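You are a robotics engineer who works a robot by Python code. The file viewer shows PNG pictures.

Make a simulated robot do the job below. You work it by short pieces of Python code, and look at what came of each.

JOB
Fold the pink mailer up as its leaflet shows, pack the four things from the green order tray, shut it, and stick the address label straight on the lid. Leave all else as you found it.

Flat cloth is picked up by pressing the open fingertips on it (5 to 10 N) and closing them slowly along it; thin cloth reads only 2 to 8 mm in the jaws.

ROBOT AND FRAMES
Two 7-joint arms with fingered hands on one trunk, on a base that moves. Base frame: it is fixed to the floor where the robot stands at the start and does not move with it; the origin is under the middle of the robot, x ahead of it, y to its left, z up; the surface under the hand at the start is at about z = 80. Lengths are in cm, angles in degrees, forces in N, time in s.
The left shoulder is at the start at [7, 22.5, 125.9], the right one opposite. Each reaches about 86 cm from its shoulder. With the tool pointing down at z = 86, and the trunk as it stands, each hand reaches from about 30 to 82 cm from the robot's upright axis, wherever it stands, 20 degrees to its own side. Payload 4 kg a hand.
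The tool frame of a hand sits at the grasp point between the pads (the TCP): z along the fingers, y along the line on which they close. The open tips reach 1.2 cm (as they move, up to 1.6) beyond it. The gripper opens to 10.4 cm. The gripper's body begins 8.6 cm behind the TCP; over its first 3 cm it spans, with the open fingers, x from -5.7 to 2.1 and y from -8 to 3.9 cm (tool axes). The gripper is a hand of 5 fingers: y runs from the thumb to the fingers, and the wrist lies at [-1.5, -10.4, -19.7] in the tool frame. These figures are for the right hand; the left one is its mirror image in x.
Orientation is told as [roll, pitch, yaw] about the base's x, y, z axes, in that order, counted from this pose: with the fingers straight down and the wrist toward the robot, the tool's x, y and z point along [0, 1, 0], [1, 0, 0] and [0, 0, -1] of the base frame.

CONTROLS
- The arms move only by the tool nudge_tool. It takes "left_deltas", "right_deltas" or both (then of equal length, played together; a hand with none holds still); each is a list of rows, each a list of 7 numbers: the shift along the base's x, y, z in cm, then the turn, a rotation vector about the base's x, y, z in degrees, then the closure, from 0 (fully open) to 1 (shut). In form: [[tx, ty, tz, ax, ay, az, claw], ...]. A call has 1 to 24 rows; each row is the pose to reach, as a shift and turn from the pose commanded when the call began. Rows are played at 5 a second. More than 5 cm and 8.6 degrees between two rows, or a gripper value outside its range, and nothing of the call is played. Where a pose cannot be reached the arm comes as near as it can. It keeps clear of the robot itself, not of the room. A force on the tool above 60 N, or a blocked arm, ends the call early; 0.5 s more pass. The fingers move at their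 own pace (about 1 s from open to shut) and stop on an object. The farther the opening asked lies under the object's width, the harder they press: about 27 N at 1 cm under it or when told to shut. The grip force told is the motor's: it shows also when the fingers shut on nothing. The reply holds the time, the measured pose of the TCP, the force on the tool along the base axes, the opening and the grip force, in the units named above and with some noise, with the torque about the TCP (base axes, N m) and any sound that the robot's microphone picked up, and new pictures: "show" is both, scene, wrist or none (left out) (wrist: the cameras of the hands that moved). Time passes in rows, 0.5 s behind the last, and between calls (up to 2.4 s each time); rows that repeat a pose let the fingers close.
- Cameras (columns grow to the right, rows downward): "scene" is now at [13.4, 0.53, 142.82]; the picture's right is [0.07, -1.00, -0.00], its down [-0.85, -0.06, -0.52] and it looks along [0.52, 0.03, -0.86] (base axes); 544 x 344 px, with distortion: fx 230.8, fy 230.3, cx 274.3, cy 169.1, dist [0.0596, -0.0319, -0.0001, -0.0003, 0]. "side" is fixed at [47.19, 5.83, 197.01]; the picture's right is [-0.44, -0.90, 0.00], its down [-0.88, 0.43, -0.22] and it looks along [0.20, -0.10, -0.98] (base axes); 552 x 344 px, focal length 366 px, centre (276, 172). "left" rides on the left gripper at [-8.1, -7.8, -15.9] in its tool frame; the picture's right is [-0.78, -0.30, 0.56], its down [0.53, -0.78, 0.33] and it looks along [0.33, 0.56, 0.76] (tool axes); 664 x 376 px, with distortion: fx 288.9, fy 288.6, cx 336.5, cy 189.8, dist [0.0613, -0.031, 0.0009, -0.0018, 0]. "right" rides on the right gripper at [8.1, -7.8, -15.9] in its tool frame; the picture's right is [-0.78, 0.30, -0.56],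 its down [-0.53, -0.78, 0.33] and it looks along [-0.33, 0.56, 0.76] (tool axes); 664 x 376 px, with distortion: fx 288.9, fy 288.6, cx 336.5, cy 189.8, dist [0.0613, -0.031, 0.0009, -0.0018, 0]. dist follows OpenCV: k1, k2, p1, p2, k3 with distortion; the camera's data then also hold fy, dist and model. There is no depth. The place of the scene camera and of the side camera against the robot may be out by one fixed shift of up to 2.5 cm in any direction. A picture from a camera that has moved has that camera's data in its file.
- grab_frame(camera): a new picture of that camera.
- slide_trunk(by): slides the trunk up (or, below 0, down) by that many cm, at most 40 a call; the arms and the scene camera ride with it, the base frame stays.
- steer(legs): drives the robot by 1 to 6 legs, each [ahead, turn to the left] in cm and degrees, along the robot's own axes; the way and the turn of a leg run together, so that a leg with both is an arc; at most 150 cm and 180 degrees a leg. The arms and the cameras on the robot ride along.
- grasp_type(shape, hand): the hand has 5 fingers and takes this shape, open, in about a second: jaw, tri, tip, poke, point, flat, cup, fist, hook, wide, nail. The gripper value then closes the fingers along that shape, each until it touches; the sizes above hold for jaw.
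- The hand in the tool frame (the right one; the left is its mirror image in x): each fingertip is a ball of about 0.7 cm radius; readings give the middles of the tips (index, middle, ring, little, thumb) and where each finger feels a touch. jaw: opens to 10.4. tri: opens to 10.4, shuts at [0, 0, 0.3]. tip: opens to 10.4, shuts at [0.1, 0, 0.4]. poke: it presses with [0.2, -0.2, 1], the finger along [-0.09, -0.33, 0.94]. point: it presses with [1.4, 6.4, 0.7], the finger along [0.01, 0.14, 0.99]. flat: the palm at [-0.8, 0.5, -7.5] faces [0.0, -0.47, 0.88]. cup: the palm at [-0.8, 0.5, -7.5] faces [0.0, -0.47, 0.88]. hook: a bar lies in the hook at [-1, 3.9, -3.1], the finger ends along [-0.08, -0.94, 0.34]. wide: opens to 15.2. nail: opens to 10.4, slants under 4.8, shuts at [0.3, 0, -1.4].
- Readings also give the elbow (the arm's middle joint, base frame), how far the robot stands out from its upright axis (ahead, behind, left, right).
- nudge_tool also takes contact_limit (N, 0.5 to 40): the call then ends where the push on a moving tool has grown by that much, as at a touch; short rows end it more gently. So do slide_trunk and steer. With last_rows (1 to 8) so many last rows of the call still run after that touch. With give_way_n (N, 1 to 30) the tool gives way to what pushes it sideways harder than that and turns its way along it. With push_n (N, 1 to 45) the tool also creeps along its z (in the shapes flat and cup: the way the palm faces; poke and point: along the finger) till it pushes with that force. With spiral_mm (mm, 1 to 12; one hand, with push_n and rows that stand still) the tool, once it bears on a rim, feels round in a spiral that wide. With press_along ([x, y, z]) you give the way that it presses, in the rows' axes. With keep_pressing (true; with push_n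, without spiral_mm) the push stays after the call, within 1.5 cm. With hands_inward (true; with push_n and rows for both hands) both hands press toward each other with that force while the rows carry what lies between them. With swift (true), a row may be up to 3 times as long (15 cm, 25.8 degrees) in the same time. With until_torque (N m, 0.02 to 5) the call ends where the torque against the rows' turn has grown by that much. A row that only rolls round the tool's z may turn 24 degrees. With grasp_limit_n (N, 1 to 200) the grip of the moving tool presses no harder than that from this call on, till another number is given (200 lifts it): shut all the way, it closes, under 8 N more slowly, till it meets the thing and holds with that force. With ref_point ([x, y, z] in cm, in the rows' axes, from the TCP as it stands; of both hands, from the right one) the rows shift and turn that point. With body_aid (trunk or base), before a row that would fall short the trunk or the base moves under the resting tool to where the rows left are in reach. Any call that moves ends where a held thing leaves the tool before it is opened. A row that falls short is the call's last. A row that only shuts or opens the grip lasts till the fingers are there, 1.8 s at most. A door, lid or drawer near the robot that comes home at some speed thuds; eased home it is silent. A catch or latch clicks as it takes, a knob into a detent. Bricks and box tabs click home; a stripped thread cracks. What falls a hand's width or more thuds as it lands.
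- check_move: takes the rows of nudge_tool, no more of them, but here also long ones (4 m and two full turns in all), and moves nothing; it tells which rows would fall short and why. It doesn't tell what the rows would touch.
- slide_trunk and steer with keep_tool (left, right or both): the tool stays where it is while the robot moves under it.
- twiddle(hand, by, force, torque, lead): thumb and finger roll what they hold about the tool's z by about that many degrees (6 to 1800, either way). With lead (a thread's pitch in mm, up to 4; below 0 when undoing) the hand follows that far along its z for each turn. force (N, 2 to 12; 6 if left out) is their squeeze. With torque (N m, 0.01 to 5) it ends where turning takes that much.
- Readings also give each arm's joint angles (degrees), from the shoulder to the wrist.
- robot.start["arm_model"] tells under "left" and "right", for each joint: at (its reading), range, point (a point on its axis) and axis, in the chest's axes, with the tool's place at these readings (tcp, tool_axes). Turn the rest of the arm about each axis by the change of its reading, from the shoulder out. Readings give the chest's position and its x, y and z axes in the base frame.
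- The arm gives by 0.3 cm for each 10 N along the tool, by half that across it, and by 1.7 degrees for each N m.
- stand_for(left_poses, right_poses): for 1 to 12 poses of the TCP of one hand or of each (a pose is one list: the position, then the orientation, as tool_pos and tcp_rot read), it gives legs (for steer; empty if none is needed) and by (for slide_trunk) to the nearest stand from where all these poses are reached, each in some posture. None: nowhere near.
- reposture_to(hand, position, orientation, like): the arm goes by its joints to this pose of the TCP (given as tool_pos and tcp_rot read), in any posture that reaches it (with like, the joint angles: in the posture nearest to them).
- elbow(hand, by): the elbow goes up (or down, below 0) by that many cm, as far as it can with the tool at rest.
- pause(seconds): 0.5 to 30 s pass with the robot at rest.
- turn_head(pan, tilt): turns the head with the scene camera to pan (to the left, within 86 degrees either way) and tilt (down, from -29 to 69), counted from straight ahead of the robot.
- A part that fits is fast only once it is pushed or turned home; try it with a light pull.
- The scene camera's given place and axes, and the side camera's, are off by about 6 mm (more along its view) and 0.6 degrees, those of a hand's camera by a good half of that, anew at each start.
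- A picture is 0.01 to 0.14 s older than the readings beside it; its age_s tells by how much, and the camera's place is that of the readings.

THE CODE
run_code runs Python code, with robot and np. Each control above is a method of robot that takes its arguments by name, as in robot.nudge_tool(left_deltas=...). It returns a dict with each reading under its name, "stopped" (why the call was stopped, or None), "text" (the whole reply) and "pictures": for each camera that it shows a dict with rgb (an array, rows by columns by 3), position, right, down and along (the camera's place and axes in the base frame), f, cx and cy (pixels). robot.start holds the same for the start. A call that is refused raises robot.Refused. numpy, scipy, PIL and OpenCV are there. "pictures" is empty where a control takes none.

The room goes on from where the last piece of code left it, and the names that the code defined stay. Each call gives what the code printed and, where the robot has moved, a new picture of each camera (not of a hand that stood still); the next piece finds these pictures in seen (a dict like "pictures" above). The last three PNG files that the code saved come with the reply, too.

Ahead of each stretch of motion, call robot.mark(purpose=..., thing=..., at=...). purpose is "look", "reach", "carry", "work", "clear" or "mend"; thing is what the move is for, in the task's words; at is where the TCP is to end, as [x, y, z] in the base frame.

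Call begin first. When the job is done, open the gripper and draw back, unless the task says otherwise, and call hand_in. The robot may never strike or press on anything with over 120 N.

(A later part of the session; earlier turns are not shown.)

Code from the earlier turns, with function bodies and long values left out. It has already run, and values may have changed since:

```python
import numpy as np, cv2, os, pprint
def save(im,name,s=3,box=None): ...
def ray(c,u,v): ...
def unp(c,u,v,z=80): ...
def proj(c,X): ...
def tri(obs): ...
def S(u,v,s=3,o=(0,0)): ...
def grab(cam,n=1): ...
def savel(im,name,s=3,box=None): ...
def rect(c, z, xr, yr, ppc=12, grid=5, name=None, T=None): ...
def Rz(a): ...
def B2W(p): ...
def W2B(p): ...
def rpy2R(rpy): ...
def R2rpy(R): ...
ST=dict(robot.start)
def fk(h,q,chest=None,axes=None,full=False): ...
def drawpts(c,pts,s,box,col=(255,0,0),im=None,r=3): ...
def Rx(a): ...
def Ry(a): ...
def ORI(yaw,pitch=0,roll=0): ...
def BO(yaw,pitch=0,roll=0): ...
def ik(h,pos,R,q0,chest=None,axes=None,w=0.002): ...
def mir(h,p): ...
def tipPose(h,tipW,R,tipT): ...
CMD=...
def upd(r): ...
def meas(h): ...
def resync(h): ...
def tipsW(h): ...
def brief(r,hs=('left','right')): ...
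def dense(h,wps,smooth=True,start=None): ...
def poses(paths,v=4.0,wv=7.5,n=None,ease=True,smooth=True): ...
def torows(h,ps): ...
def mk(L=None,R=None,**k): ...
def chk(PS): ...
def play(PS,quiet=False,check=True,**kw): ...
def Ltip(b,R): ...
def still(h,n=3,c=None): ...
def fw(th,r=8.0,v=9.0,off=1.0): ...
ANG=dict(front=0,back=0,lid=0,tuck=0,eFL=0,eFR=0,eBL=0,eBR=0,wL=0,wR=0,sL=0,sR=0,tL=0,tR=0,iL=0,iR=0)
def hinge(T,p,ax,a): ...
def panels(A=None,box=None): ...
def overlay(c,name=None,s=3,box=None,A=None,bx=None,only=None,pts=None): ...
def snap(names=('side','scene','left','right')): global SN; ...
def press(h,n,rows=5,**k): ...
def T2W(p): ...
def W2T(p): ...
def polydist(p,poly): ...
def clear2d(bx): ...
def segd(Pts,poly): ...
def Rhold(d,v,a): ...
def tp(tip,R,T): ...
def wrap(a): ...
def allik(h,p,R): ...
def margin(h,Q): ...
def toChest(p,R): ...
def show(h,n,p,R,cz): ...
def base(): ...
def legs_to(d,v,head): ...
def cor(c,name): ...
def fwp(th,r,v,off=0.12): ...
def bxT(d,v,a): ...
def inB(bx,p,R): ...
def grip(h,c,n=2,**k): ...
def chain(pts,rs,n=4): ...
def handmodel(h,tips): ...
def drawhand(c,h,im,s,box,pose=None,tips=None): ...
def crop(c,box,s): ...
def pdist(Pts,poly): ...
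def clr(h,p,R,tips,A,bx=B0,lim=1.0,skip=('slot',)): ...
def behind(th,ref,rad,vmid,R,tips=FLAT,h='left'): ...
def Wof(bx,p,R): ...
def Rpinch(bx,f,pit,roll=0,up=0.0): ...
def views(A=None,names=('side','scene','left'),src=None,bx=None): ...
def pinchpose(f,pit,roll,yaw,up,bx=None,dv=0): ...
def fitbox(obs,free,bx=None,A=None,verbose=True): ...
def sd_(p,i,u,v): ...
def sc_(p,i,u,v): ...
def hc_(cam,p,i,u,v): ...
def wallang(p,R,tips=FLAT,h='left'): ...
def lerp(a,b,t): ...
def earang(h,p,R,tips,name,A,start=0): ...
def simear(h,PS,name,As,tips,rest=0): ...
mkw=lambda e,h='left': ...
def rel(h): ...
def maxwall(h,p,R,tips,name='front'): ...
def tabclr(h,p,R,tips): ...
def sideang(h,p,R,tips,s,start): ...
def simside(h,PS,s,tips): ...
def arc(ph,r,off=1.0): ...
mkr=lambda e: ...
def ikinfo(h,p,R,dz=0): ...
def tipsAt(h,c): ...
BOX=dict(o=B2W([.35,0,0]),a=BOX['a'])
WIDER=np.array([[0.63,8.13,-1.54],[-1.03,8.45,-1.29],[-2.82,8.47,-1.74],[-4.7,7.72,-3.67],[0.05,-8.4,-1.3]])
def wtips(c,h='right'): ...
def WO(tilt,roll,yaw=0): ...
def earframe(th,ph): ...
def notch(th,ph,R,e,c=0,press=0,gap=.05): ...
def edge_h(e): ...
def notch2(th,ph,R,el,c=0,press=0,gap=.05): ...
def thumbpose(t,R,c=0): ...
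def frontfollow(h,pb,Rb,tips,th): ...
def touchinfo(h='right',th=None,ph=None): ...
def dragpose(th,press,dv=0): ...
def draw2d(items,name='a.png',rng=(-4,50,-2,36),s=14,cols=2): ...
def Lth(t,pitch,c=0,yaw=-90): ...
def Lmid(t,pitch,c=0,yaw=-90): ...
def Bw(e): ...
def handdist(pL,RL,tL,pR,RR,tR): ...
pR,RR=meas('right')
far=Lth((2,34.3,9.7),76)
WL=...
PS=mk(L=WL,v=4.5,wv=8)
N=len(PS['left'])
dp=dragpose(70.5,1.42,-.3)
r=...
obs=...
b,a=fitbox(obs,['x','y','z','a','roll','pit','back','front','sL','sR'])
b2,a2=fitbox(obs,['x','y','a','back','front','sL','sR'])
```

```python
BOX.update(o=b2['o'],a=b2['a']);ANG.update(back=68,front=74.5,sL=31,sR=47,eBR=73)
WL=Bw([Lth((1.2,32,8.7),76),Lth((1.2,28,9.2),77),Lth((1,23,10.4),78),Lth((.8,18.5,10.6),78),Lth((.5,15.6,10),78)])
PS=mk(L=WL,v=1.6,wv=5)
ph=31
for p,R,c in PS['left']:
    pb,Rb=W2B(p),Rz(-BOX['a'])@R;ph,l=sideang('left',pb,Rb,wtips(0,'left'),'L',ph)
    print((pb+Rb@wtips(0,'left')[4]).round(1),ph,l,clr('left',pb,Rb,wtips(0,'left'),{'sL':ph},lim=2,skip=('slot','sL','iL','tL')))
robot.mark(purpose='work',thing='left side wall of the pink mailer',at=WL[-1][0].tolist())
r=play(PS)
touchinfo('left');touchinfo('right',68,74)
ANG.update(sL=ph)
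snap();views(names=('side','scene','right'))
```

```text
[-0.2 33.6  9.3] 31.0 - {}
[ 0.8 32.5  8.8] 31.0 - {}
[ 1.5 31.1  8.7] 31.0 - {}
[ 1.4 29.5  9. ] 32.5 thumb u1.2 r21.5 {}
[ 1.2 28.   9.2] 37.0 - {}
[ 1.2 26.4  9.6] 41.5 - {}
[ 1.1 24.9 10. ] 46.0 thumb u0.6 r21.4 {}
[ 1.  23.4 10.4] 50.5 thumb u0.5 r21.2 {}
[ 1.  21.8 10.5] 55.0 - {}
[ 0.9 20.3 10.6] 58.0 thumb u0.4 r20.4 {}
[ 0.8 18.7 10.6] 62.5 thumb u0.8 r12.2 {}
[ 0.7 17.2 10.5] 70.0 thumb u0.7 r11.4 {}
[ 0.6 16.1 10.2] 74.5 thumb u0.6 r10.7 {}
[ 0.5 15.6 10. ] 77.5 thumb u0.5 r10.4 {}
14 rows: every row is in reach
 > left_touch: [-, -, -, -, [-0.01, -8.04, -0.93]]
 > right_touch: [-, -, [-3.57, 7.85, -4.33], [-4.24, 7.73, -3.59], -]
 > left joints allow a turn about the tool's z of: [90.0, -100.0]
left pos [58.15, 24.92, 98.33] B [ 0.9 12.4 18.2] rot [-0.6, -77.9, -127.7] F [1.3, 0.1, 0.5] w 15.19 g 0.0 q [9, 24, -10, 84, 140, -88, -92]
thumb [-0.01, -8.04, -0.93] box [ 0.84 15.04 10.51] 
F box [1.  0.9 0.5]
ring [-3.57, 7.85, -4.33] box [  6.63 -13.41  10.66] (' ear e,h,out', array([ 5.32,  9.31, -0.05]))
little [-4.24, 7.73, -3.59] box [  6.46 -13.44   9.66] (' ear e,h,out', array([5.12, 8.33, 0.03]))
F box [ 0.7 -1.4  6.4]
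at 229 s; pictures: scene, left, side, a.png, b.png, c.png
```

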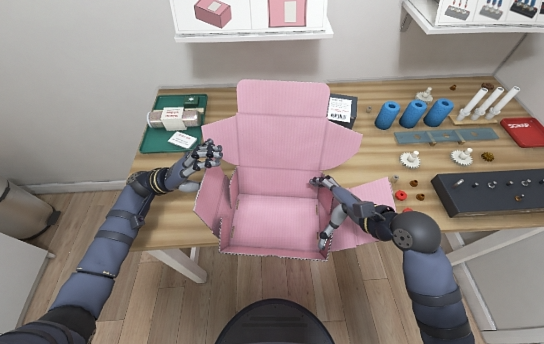

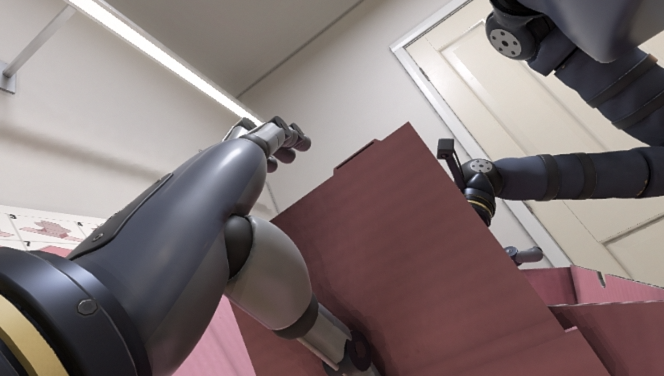

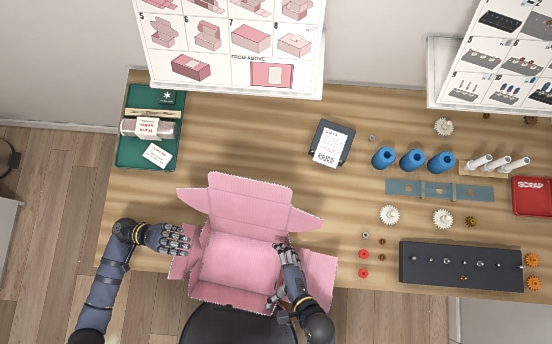

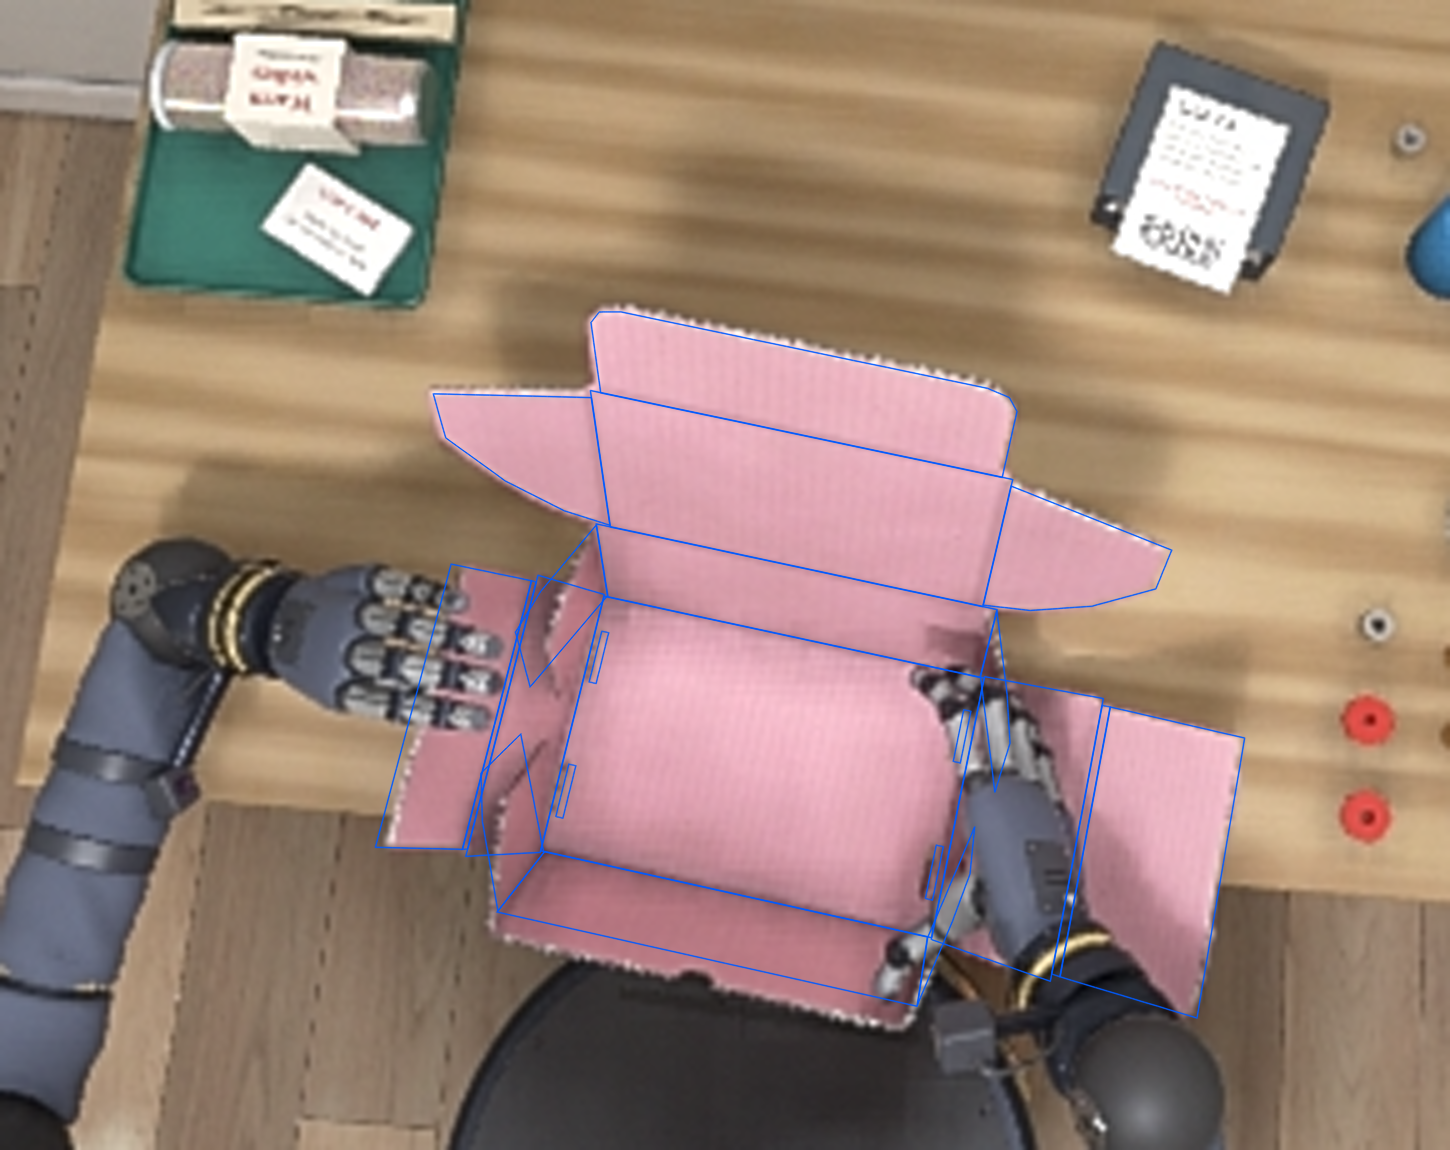

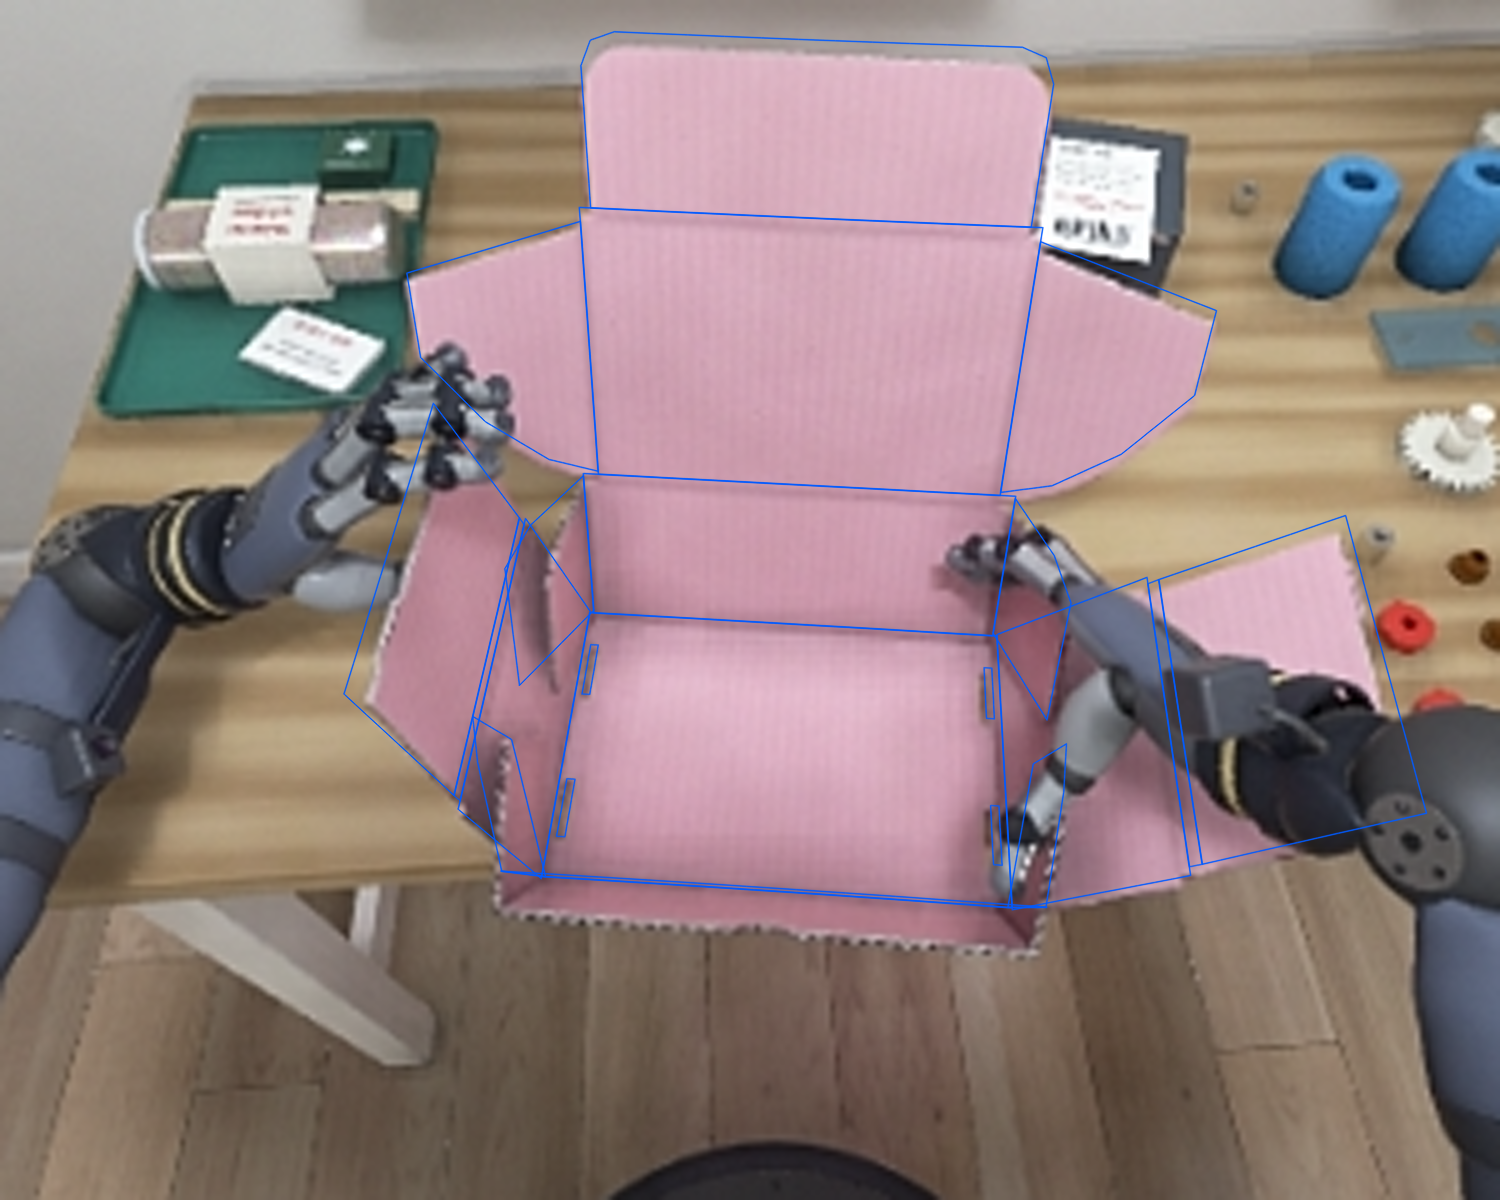

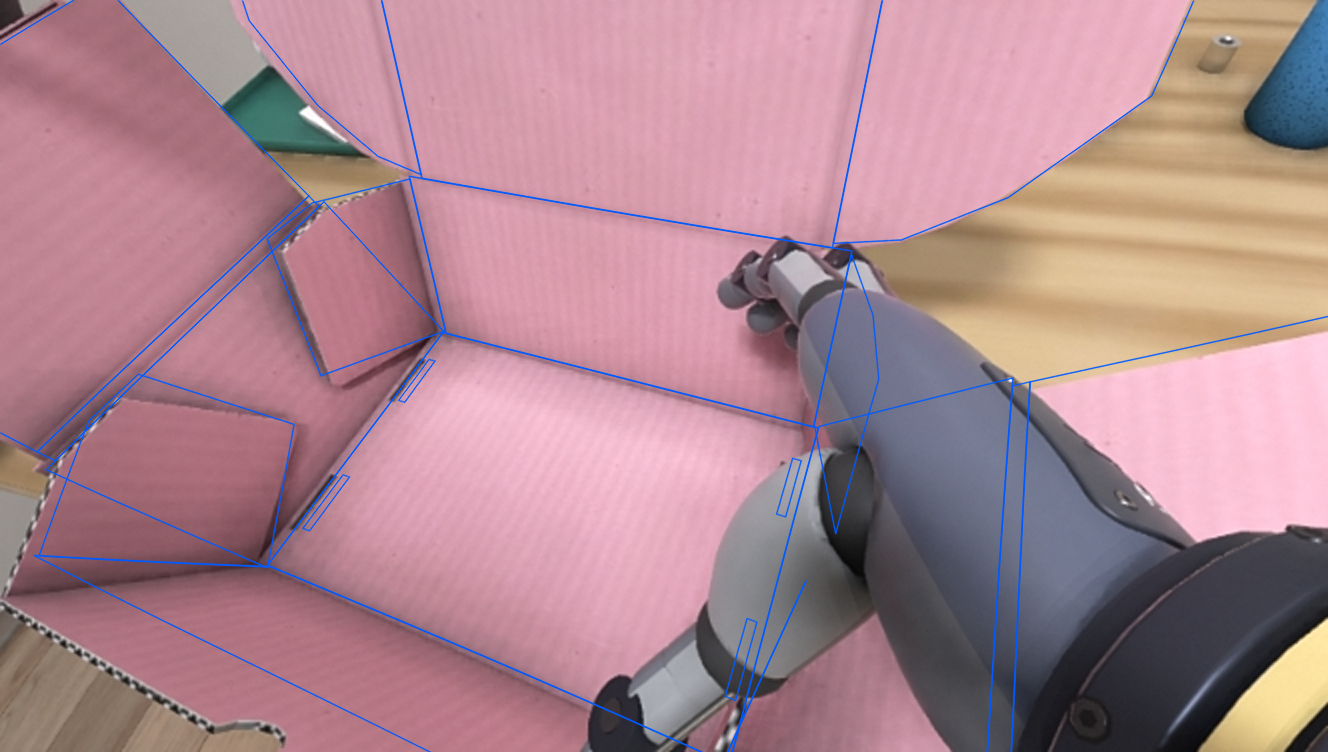

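```python
obs=[sd_('iL',1,388,845),sd_('iR',2,1240,735),sd_('iR',1,1190,1017),sd_('wL',4,430,388),sd_('wR',4,1165,545),sd_('front',2,492,935),sd_('front',3,905,1028),sd_('floor',1,546,853),
 sc_('iL',1,365,700),sc_('iR',2,1338,528),sc_('wL',4,406,276),sc_('wR',4,1215,317),sc_('front',3,1037,950),sc_('front',2,497,905),sc_('floor',2,594,614),
 hc_('right','eBL',1,335,385),hc_('right','eFL',1,293,425),hc_('right','front',2,3,600),hc_('right','floor',2,440,335),hc_('right','floor',1,262,565)]
b2,a2=fitbox(obs,['x','y','a','back','front','sL','sR','eBL','eFL'])
BOX.update(o=b2['o'],a=b2['a']);ANG.update({k:round(float(a2[k]),1) for k in('back','front','sL','sR','eBL','eFL')})
pb,Rb=rel('right');print(pb,R2rpy(Rb));print('cmd',W2B(CMD['right'][0]))
touchinfo('right',ANG['back'],75)
def dragB(th,ph,tilt,press,c=0,dv=0,el=5.2,roll=42,yaw=0):
    R=WO(tilt,roll,yaw);p,i,rad=notch2(th,ph,R,el,c=c,press=press);return (p+[0,dv,0],R,c)
for th,ph,t,c in ((69,77,-3,0),(78,82,-3,0),(84,85,-3,0),(89,88,-3,0),(89,88,2,0),(89,88,6,0),(89,88,10,0),(89,88,10,.1),(89,88,10,.2),(89,88,10,.28)):
    p,R,c=dragB(th,ph,t,1.3,c);T=wtips(c)@R.T+p
    fa=frontfollow('right',p,R,wtips(c),ANG['front'])
    print(th,t,c,p.round(1),'ring',T[2].round(1),'thumb',T[4].round(1),fa,clr('right',p,R,wtips(c),{'back':th,'eBR':ph,'front':fa,'eFR':82,'sR':50},lim=1.2))
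```

```text
T [  4.71 -45.55   0.15] yaw-TA -7.5 {} {'back': np.float64(67.3), 'front': np.float64(66.3), 'sL': np.float64(80.2), 'sR': np.float64(47.5), 'eBL': np.float64(81.9), 'eFL': np.float64(77.1)} res [0.4 0.2 0.2 0.2 0.3 0.2 0.3 0.5 0.2 0.6 0.2 0.4 0.4 0.2 0.4 0.1 0.2 0.2 0.1 0.1]
[-1.46 -8.53 10.14] [41.4   2.7   3.76]
cmd [-1.54 -8.51  9.87]
ring [-3.57, 7.85, -4.33] box [  6.77 -13.54  10.66] (' ear e,h,out', array([5.34, 9.3 , 0.17]))
little [-4.24, 7.73, -3.59] box [  6.6  -13.57   9.66] (' ear e,h,out', array([5.13, 8.32, 0.25]))
F box [ 0.7 -1.4  6.4]
69 -3 0 [-1.1 -8.4  9.9] ring [  7.3 -11.6   8.9] thumb [-9.4 -9.2 11.4] 66.3 {'eBR': (-0.9, 'ring')}
78 -3 0 [-2.6 -7.9  9.7] ring [  5.8 -11.2   8.6] thumb [-11.   -8.8  11.1] 66.3 {'front': (1.0, 'thumb'), 'eBR': (-0.9, 'ring')}
84 -3 0 [-3.6 -7.7  9.4] ring [  4.8 -10.9   8.3] thumb [-11.9  -8.5  10.8] 66.3 {'front': (0.5, 'thumb'), 'eBR': (-0.9, 'ring')}
89 -3 0 [-4.4 -7.4  9. ] ring [  4.1 -10.7   8. ] thumb [-12.7  -8.2  10.5] 66.3 {'front': (0.5, 'thumb'), 'eBR': (-0.9, 'ring')}
89 2 0 [-4.4 -7.4  8.3] ring [  4.1 -10.7   8. ] thumb [-12.8  -8.2   9. ] 75.3 {'front': (0.2, 'thumb'), 'eFR': (1.0, 'ring'), 'eBR': (-0.9, 'ring')}
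89 6 0 [-4.4 -7.4  7.8] ring [  4.1 -10.7   8.1] thumb [-12.9  -8.2   7.9] 84.3 {'front': (0.2, 'thumb'), 'eFR': (0.6, 'thumb'), 'eBR': (-0.9, 'ring')}
89 10 0 [-4.4 -7.4  7.2] ring [  4.1 -10.7   8.1] thumb [-12.8  -8.2   6.7] 90.3 {'front': (0.2, 'thumb'), 'eFR': (0.4, 'thumb'), 'eBR': (-0.9, 'ring')}
89 10 0.1 [-3.8 -7.9  7.8] ring [  4.  -10.7   8.1] thumb [-11.4  -8.4   7.1] 91.3 {'front': (0.1, 'thumb'), 'eFR': (0.3, 'thumb'), 'eBR': (-0.7, 'ring')}
89 10 0.2 [-3.2 -8.3  8.4] ring [  3.8 -10.8   8.2] thumb [-9.9 -8.6  7.5] 93.3 {'front': (0.2, 'thumb'), 'eFR': (0.4, 'thumb'), 'eBR': (-0.8, 'ring')}
89 10 0.28 [-2.7 -8.7  8.9] ring [  3.7 -10.9   8.2] thumb [-8.8 -8.7  7.9] 66.3 {'eFR': (0.0, 'thumb'), 'eBR': (-0.9, 'ring')}
at 229 s; pictures: none, as the robot has not moved
```

```python
W=[dragB(77,80,-3.3,1.3,yaw=2.5),dragB(84,84,-4,1.25,yaw=1.2),dragB(91,88,-4.5,1.2)]
for p,R,c in W: print(p.round(2),(wtips(c)@R.T+p)[4].round(2),clr('right',p,R,wtips(c),{'back':85,'eBR':85,'eFR':80},lim=1.5),ikinfo('right',*inB(BOX,p,R)))
W=Bw(W)
robot.mark(purpose='work',thing='back wall of the pink mailer',at=W[-1][0].tolist())
PS=mk(R=W,v=.8)
r=play(PS)
touchinfo('right',88,88);touchinfo('left');print(ST['right_fingertips'])
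snap();views({'back':87,'eBR':88,'eBL':87},names=('side','scene','right'))
```

```text
[-2.64 -8.45  9.75] [-10.93  -9.65  11.23] {'front': (1.1, 'thumb'), 'eBR': (-0.7, 'ring')} ([-19, 0, 1, 135, 34, -76, 20], 8)
[-3.68 -7.92  9.55] [-11.97  -8.93  11.13] {'front': (0.8, 'thumb'), 'eBR': (-0.7, 'ring')} ([-21, 0, 0, 137, 31, -75, 22], 7)
[-4.66 -7.4   9.17] [-12.95  -8.23  10.83] {'front': (1.0, 'thumb'), 'eFR': (1.4, 'palm'), 'eBR': (-0.8, 'ring')} ([-24, 3, -4, 138, 29, -71, 26], 6)
6 rows: every row is in reach
 > left_touch: [-, -, -, -, [0.05, -8.12, -0.76]]
 > right_touch: [-, -, [-3.43, 7.83, -4.21], [-4.21, 7.68, -3.57], -]
 > right joints allow a turn about the tool's z of: [40.0, -240.0]
right pos [41.52, 12.73, 89.4] B [-4.6 -7.5  9.2] rot [41.2, 3.5, -37.7] F [-1.7, 0.7, 7.2] w 15.19 g 0.0 q [-22, 13, -9, 138, 28, -66, 36]
ring [-3.43, 7.83, -4.21] box [  3.25 -12.84   9.68] (' ear e,h,out', array([5.01, 9.41, 0.67]))
little [-4.21, 7.68, -3.57] box [  3.04 -13.01   8.69] (' ear e,h,out', array([5.19, 8.42, 0.83]))
F box [-1.8 -0.5  7.2]
thumb [0.05, -8.12, -0.76] box [ 0.99 14.79 10.41] 
F box [-0.2  0.4  0.6]
[[0.63, 8.13, -1.54], [-1.03, 8.35, -1.24], [-2.67, 8.44, -1.74], [-4.61, 7.8, -3.75], [-0.02, -8.39, -1.43]]
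at 231 s; pictures: scene, right, side, a.png, b.png, c.png
```

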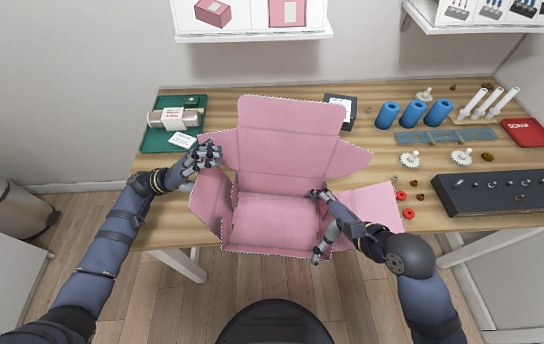

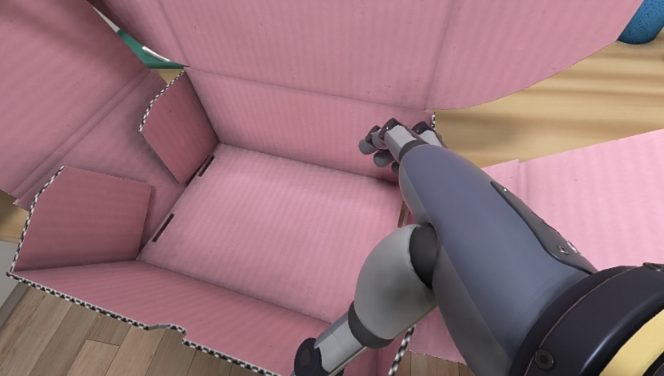

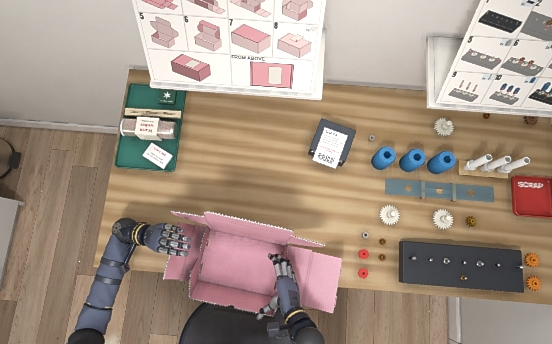

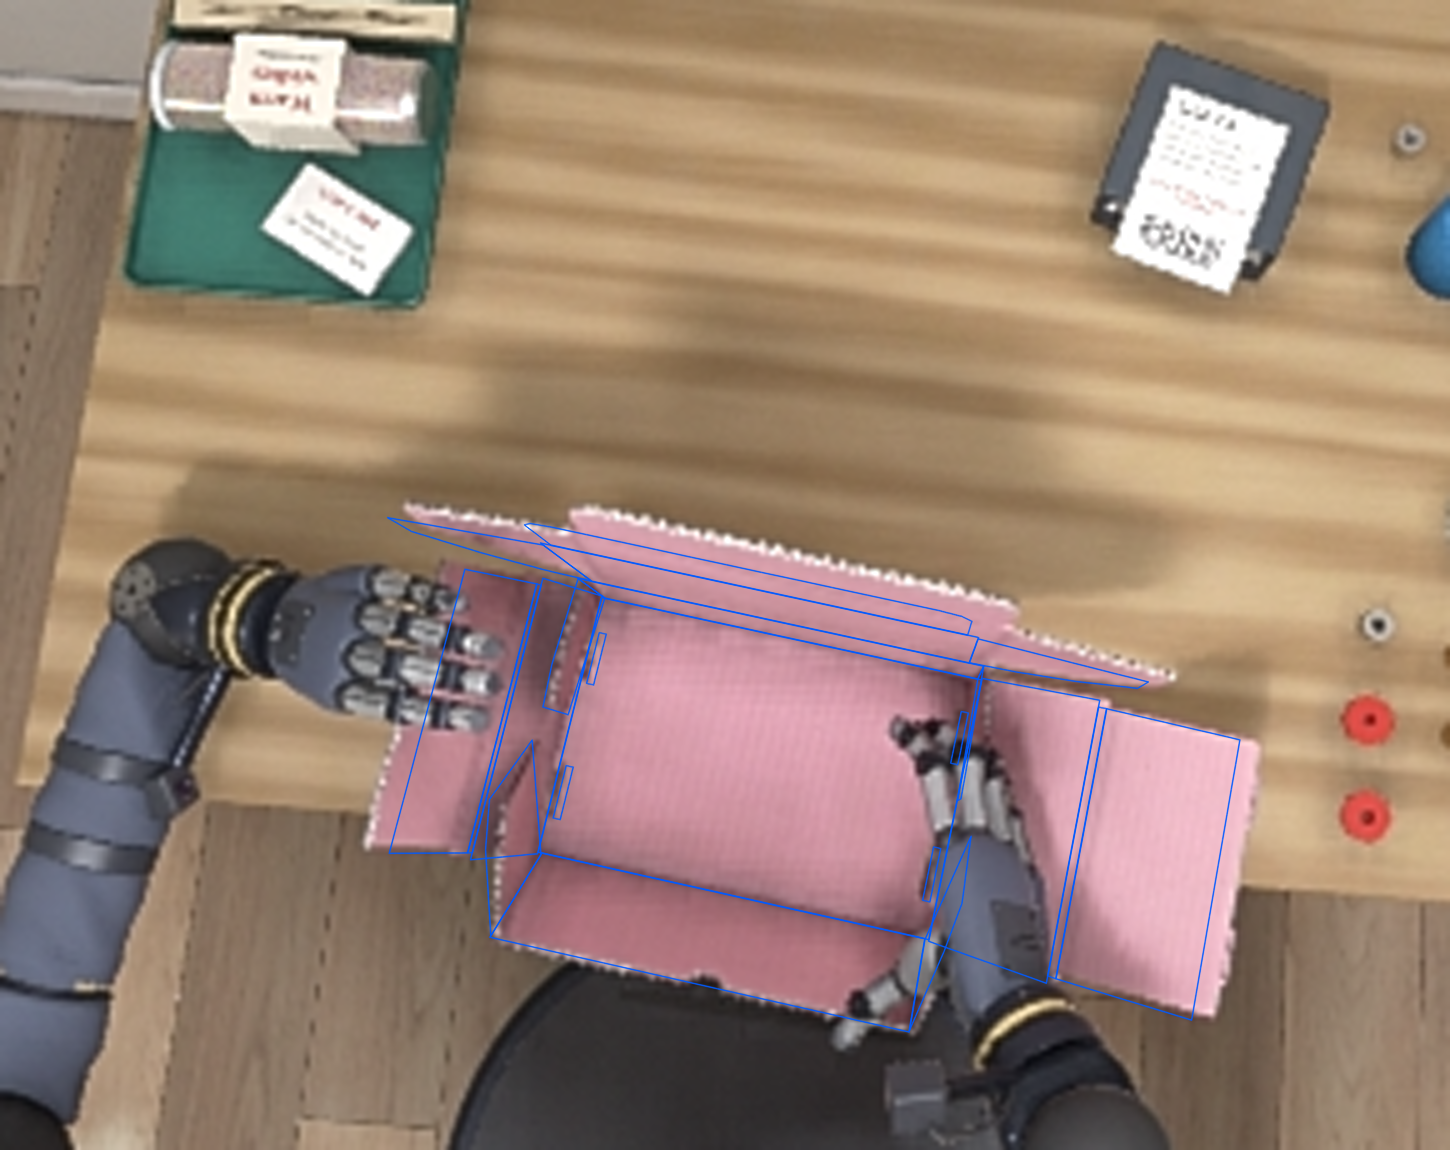

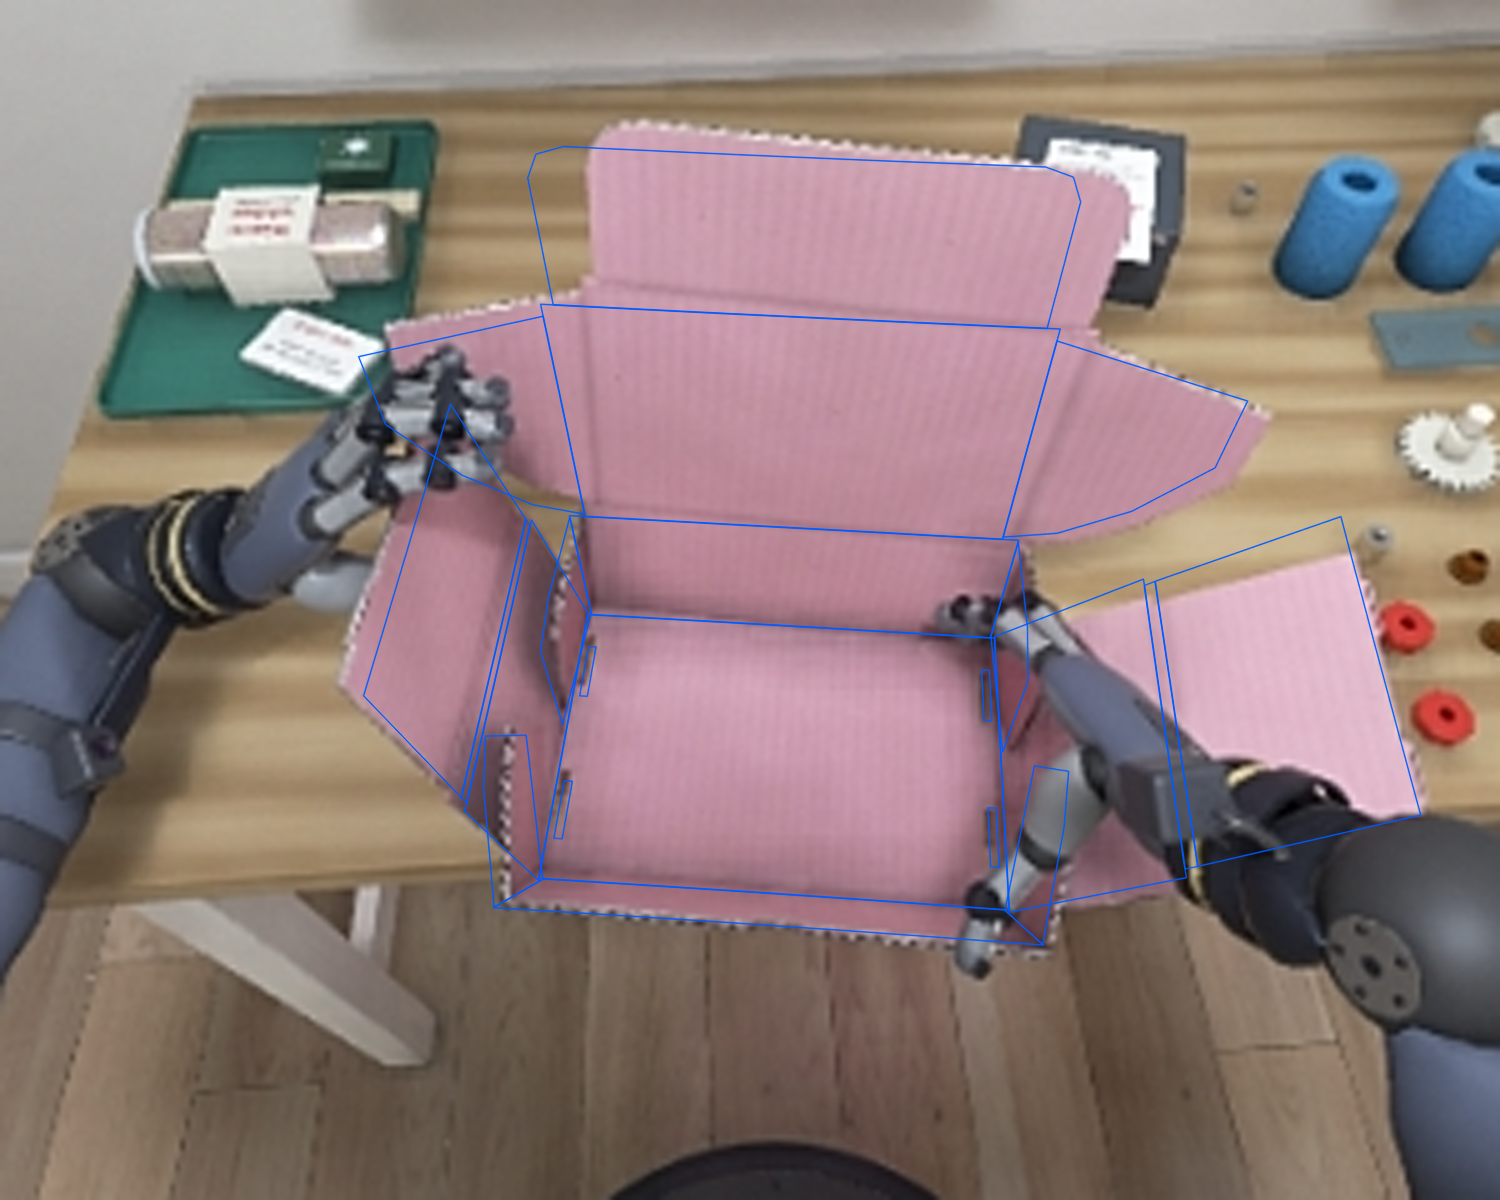

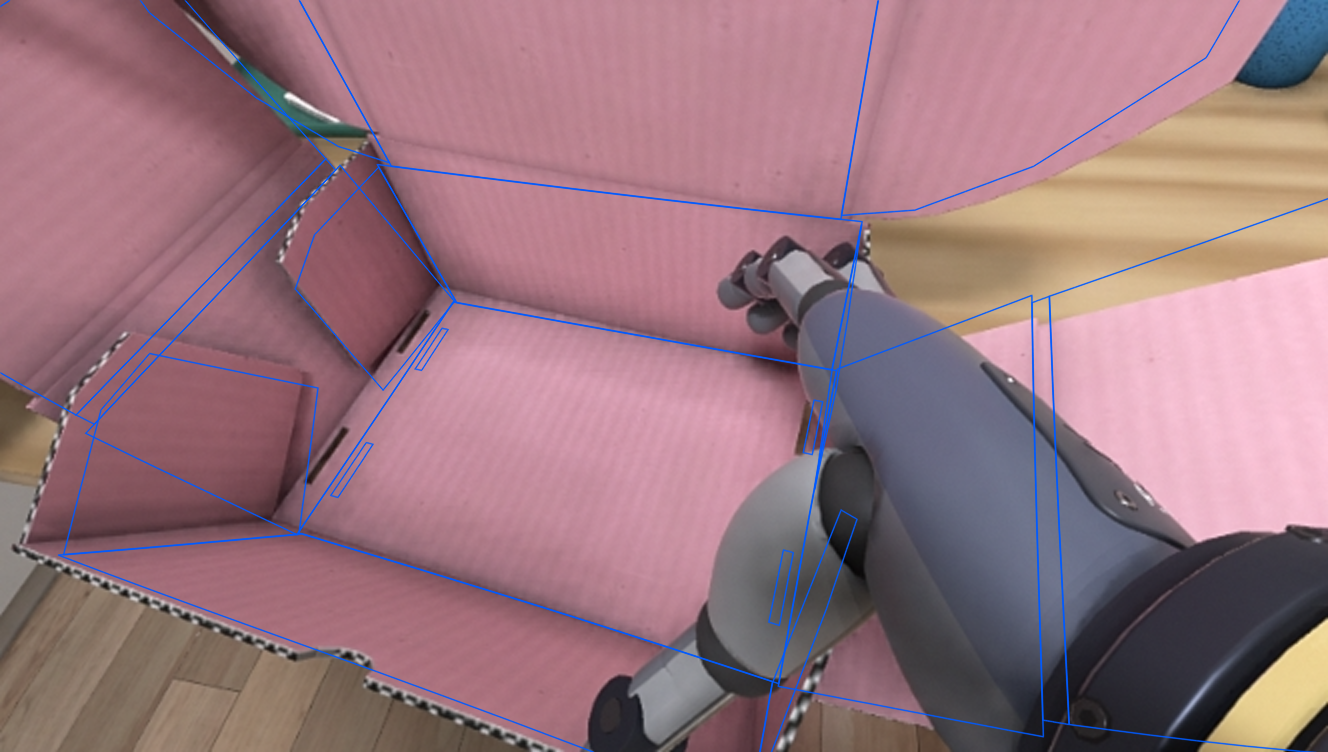

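```python
obs=[sd_('iL',1,368,847),sd_('iR',2,1258,743),sd_('iR',1,1212,1017),sd_('wL',4,405,505),sd_('wR',4,1175,676),sd_('front',2,497,935),sd_('front',3,921,1027),
 sc_('iL',1,338,680),sc_('iR',2,1352,548),sc_('iR',1,1426,808),sc_('wL',4,386,322),sc_('wR',4,1270,410),sc_('front',3,1050,948),sc_('front',2,503,896),
 hc_('right','eBL',1,372,368),hc_('right','eFL',1,305,372),hc_('right','eFL',2,127,333),hc_('right','front',2,18,548),hc_('right','floor',2,445,287),hc_('right','floor',1,272,518),hc_('right','back',2,372,135),hc_('right','back',1,866,225),hc_('right','slotLb','c',413,332),hc_('right','slotLf','c',327,456)]
b3,a3=fitbox(obs,['x','y','z','a','roll','pit','back','front','sL','sR','eBL','eFL'],A={'back':87,'eBR':88,'eBL':87})
Pn=panels(a3,b3);print(np.array([W2B(x) for x in Pn['floor']]).round(2))
views(a3,names=('side','scene','right'),bx=b3)
```

```text
T [  4.79 -45.33   0.72] yaw-TA -7.4 {'roll': np.float64(4.9), 'pit': np.float64(0.1)} {'back': np.float64(85.7), 'front': np.float64(66.2), 'sL': np.float64(74.1), 'sR': np.float64(45.8), 'eBL': np.float64(90.4), 'eFL': np.float64(79.1)} res [ 0.2  0.1  0.   0.3  0.1  0.4  0.3  0.2  0.4  1.   0.3  0.   0.2  0.1  0.3  0.2  0.2  0.3  0.4  0.1  0.1 27.1  0.2  0.3]
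[[ -7.82 -12.    -0.36]
 [ -7.86  12.41   1.74]
 [  7.94  12.44   1.71]
 [  7.98 -11.97  -0.39]]
at 231 s; pictures: a.png, b.png, c.png
```

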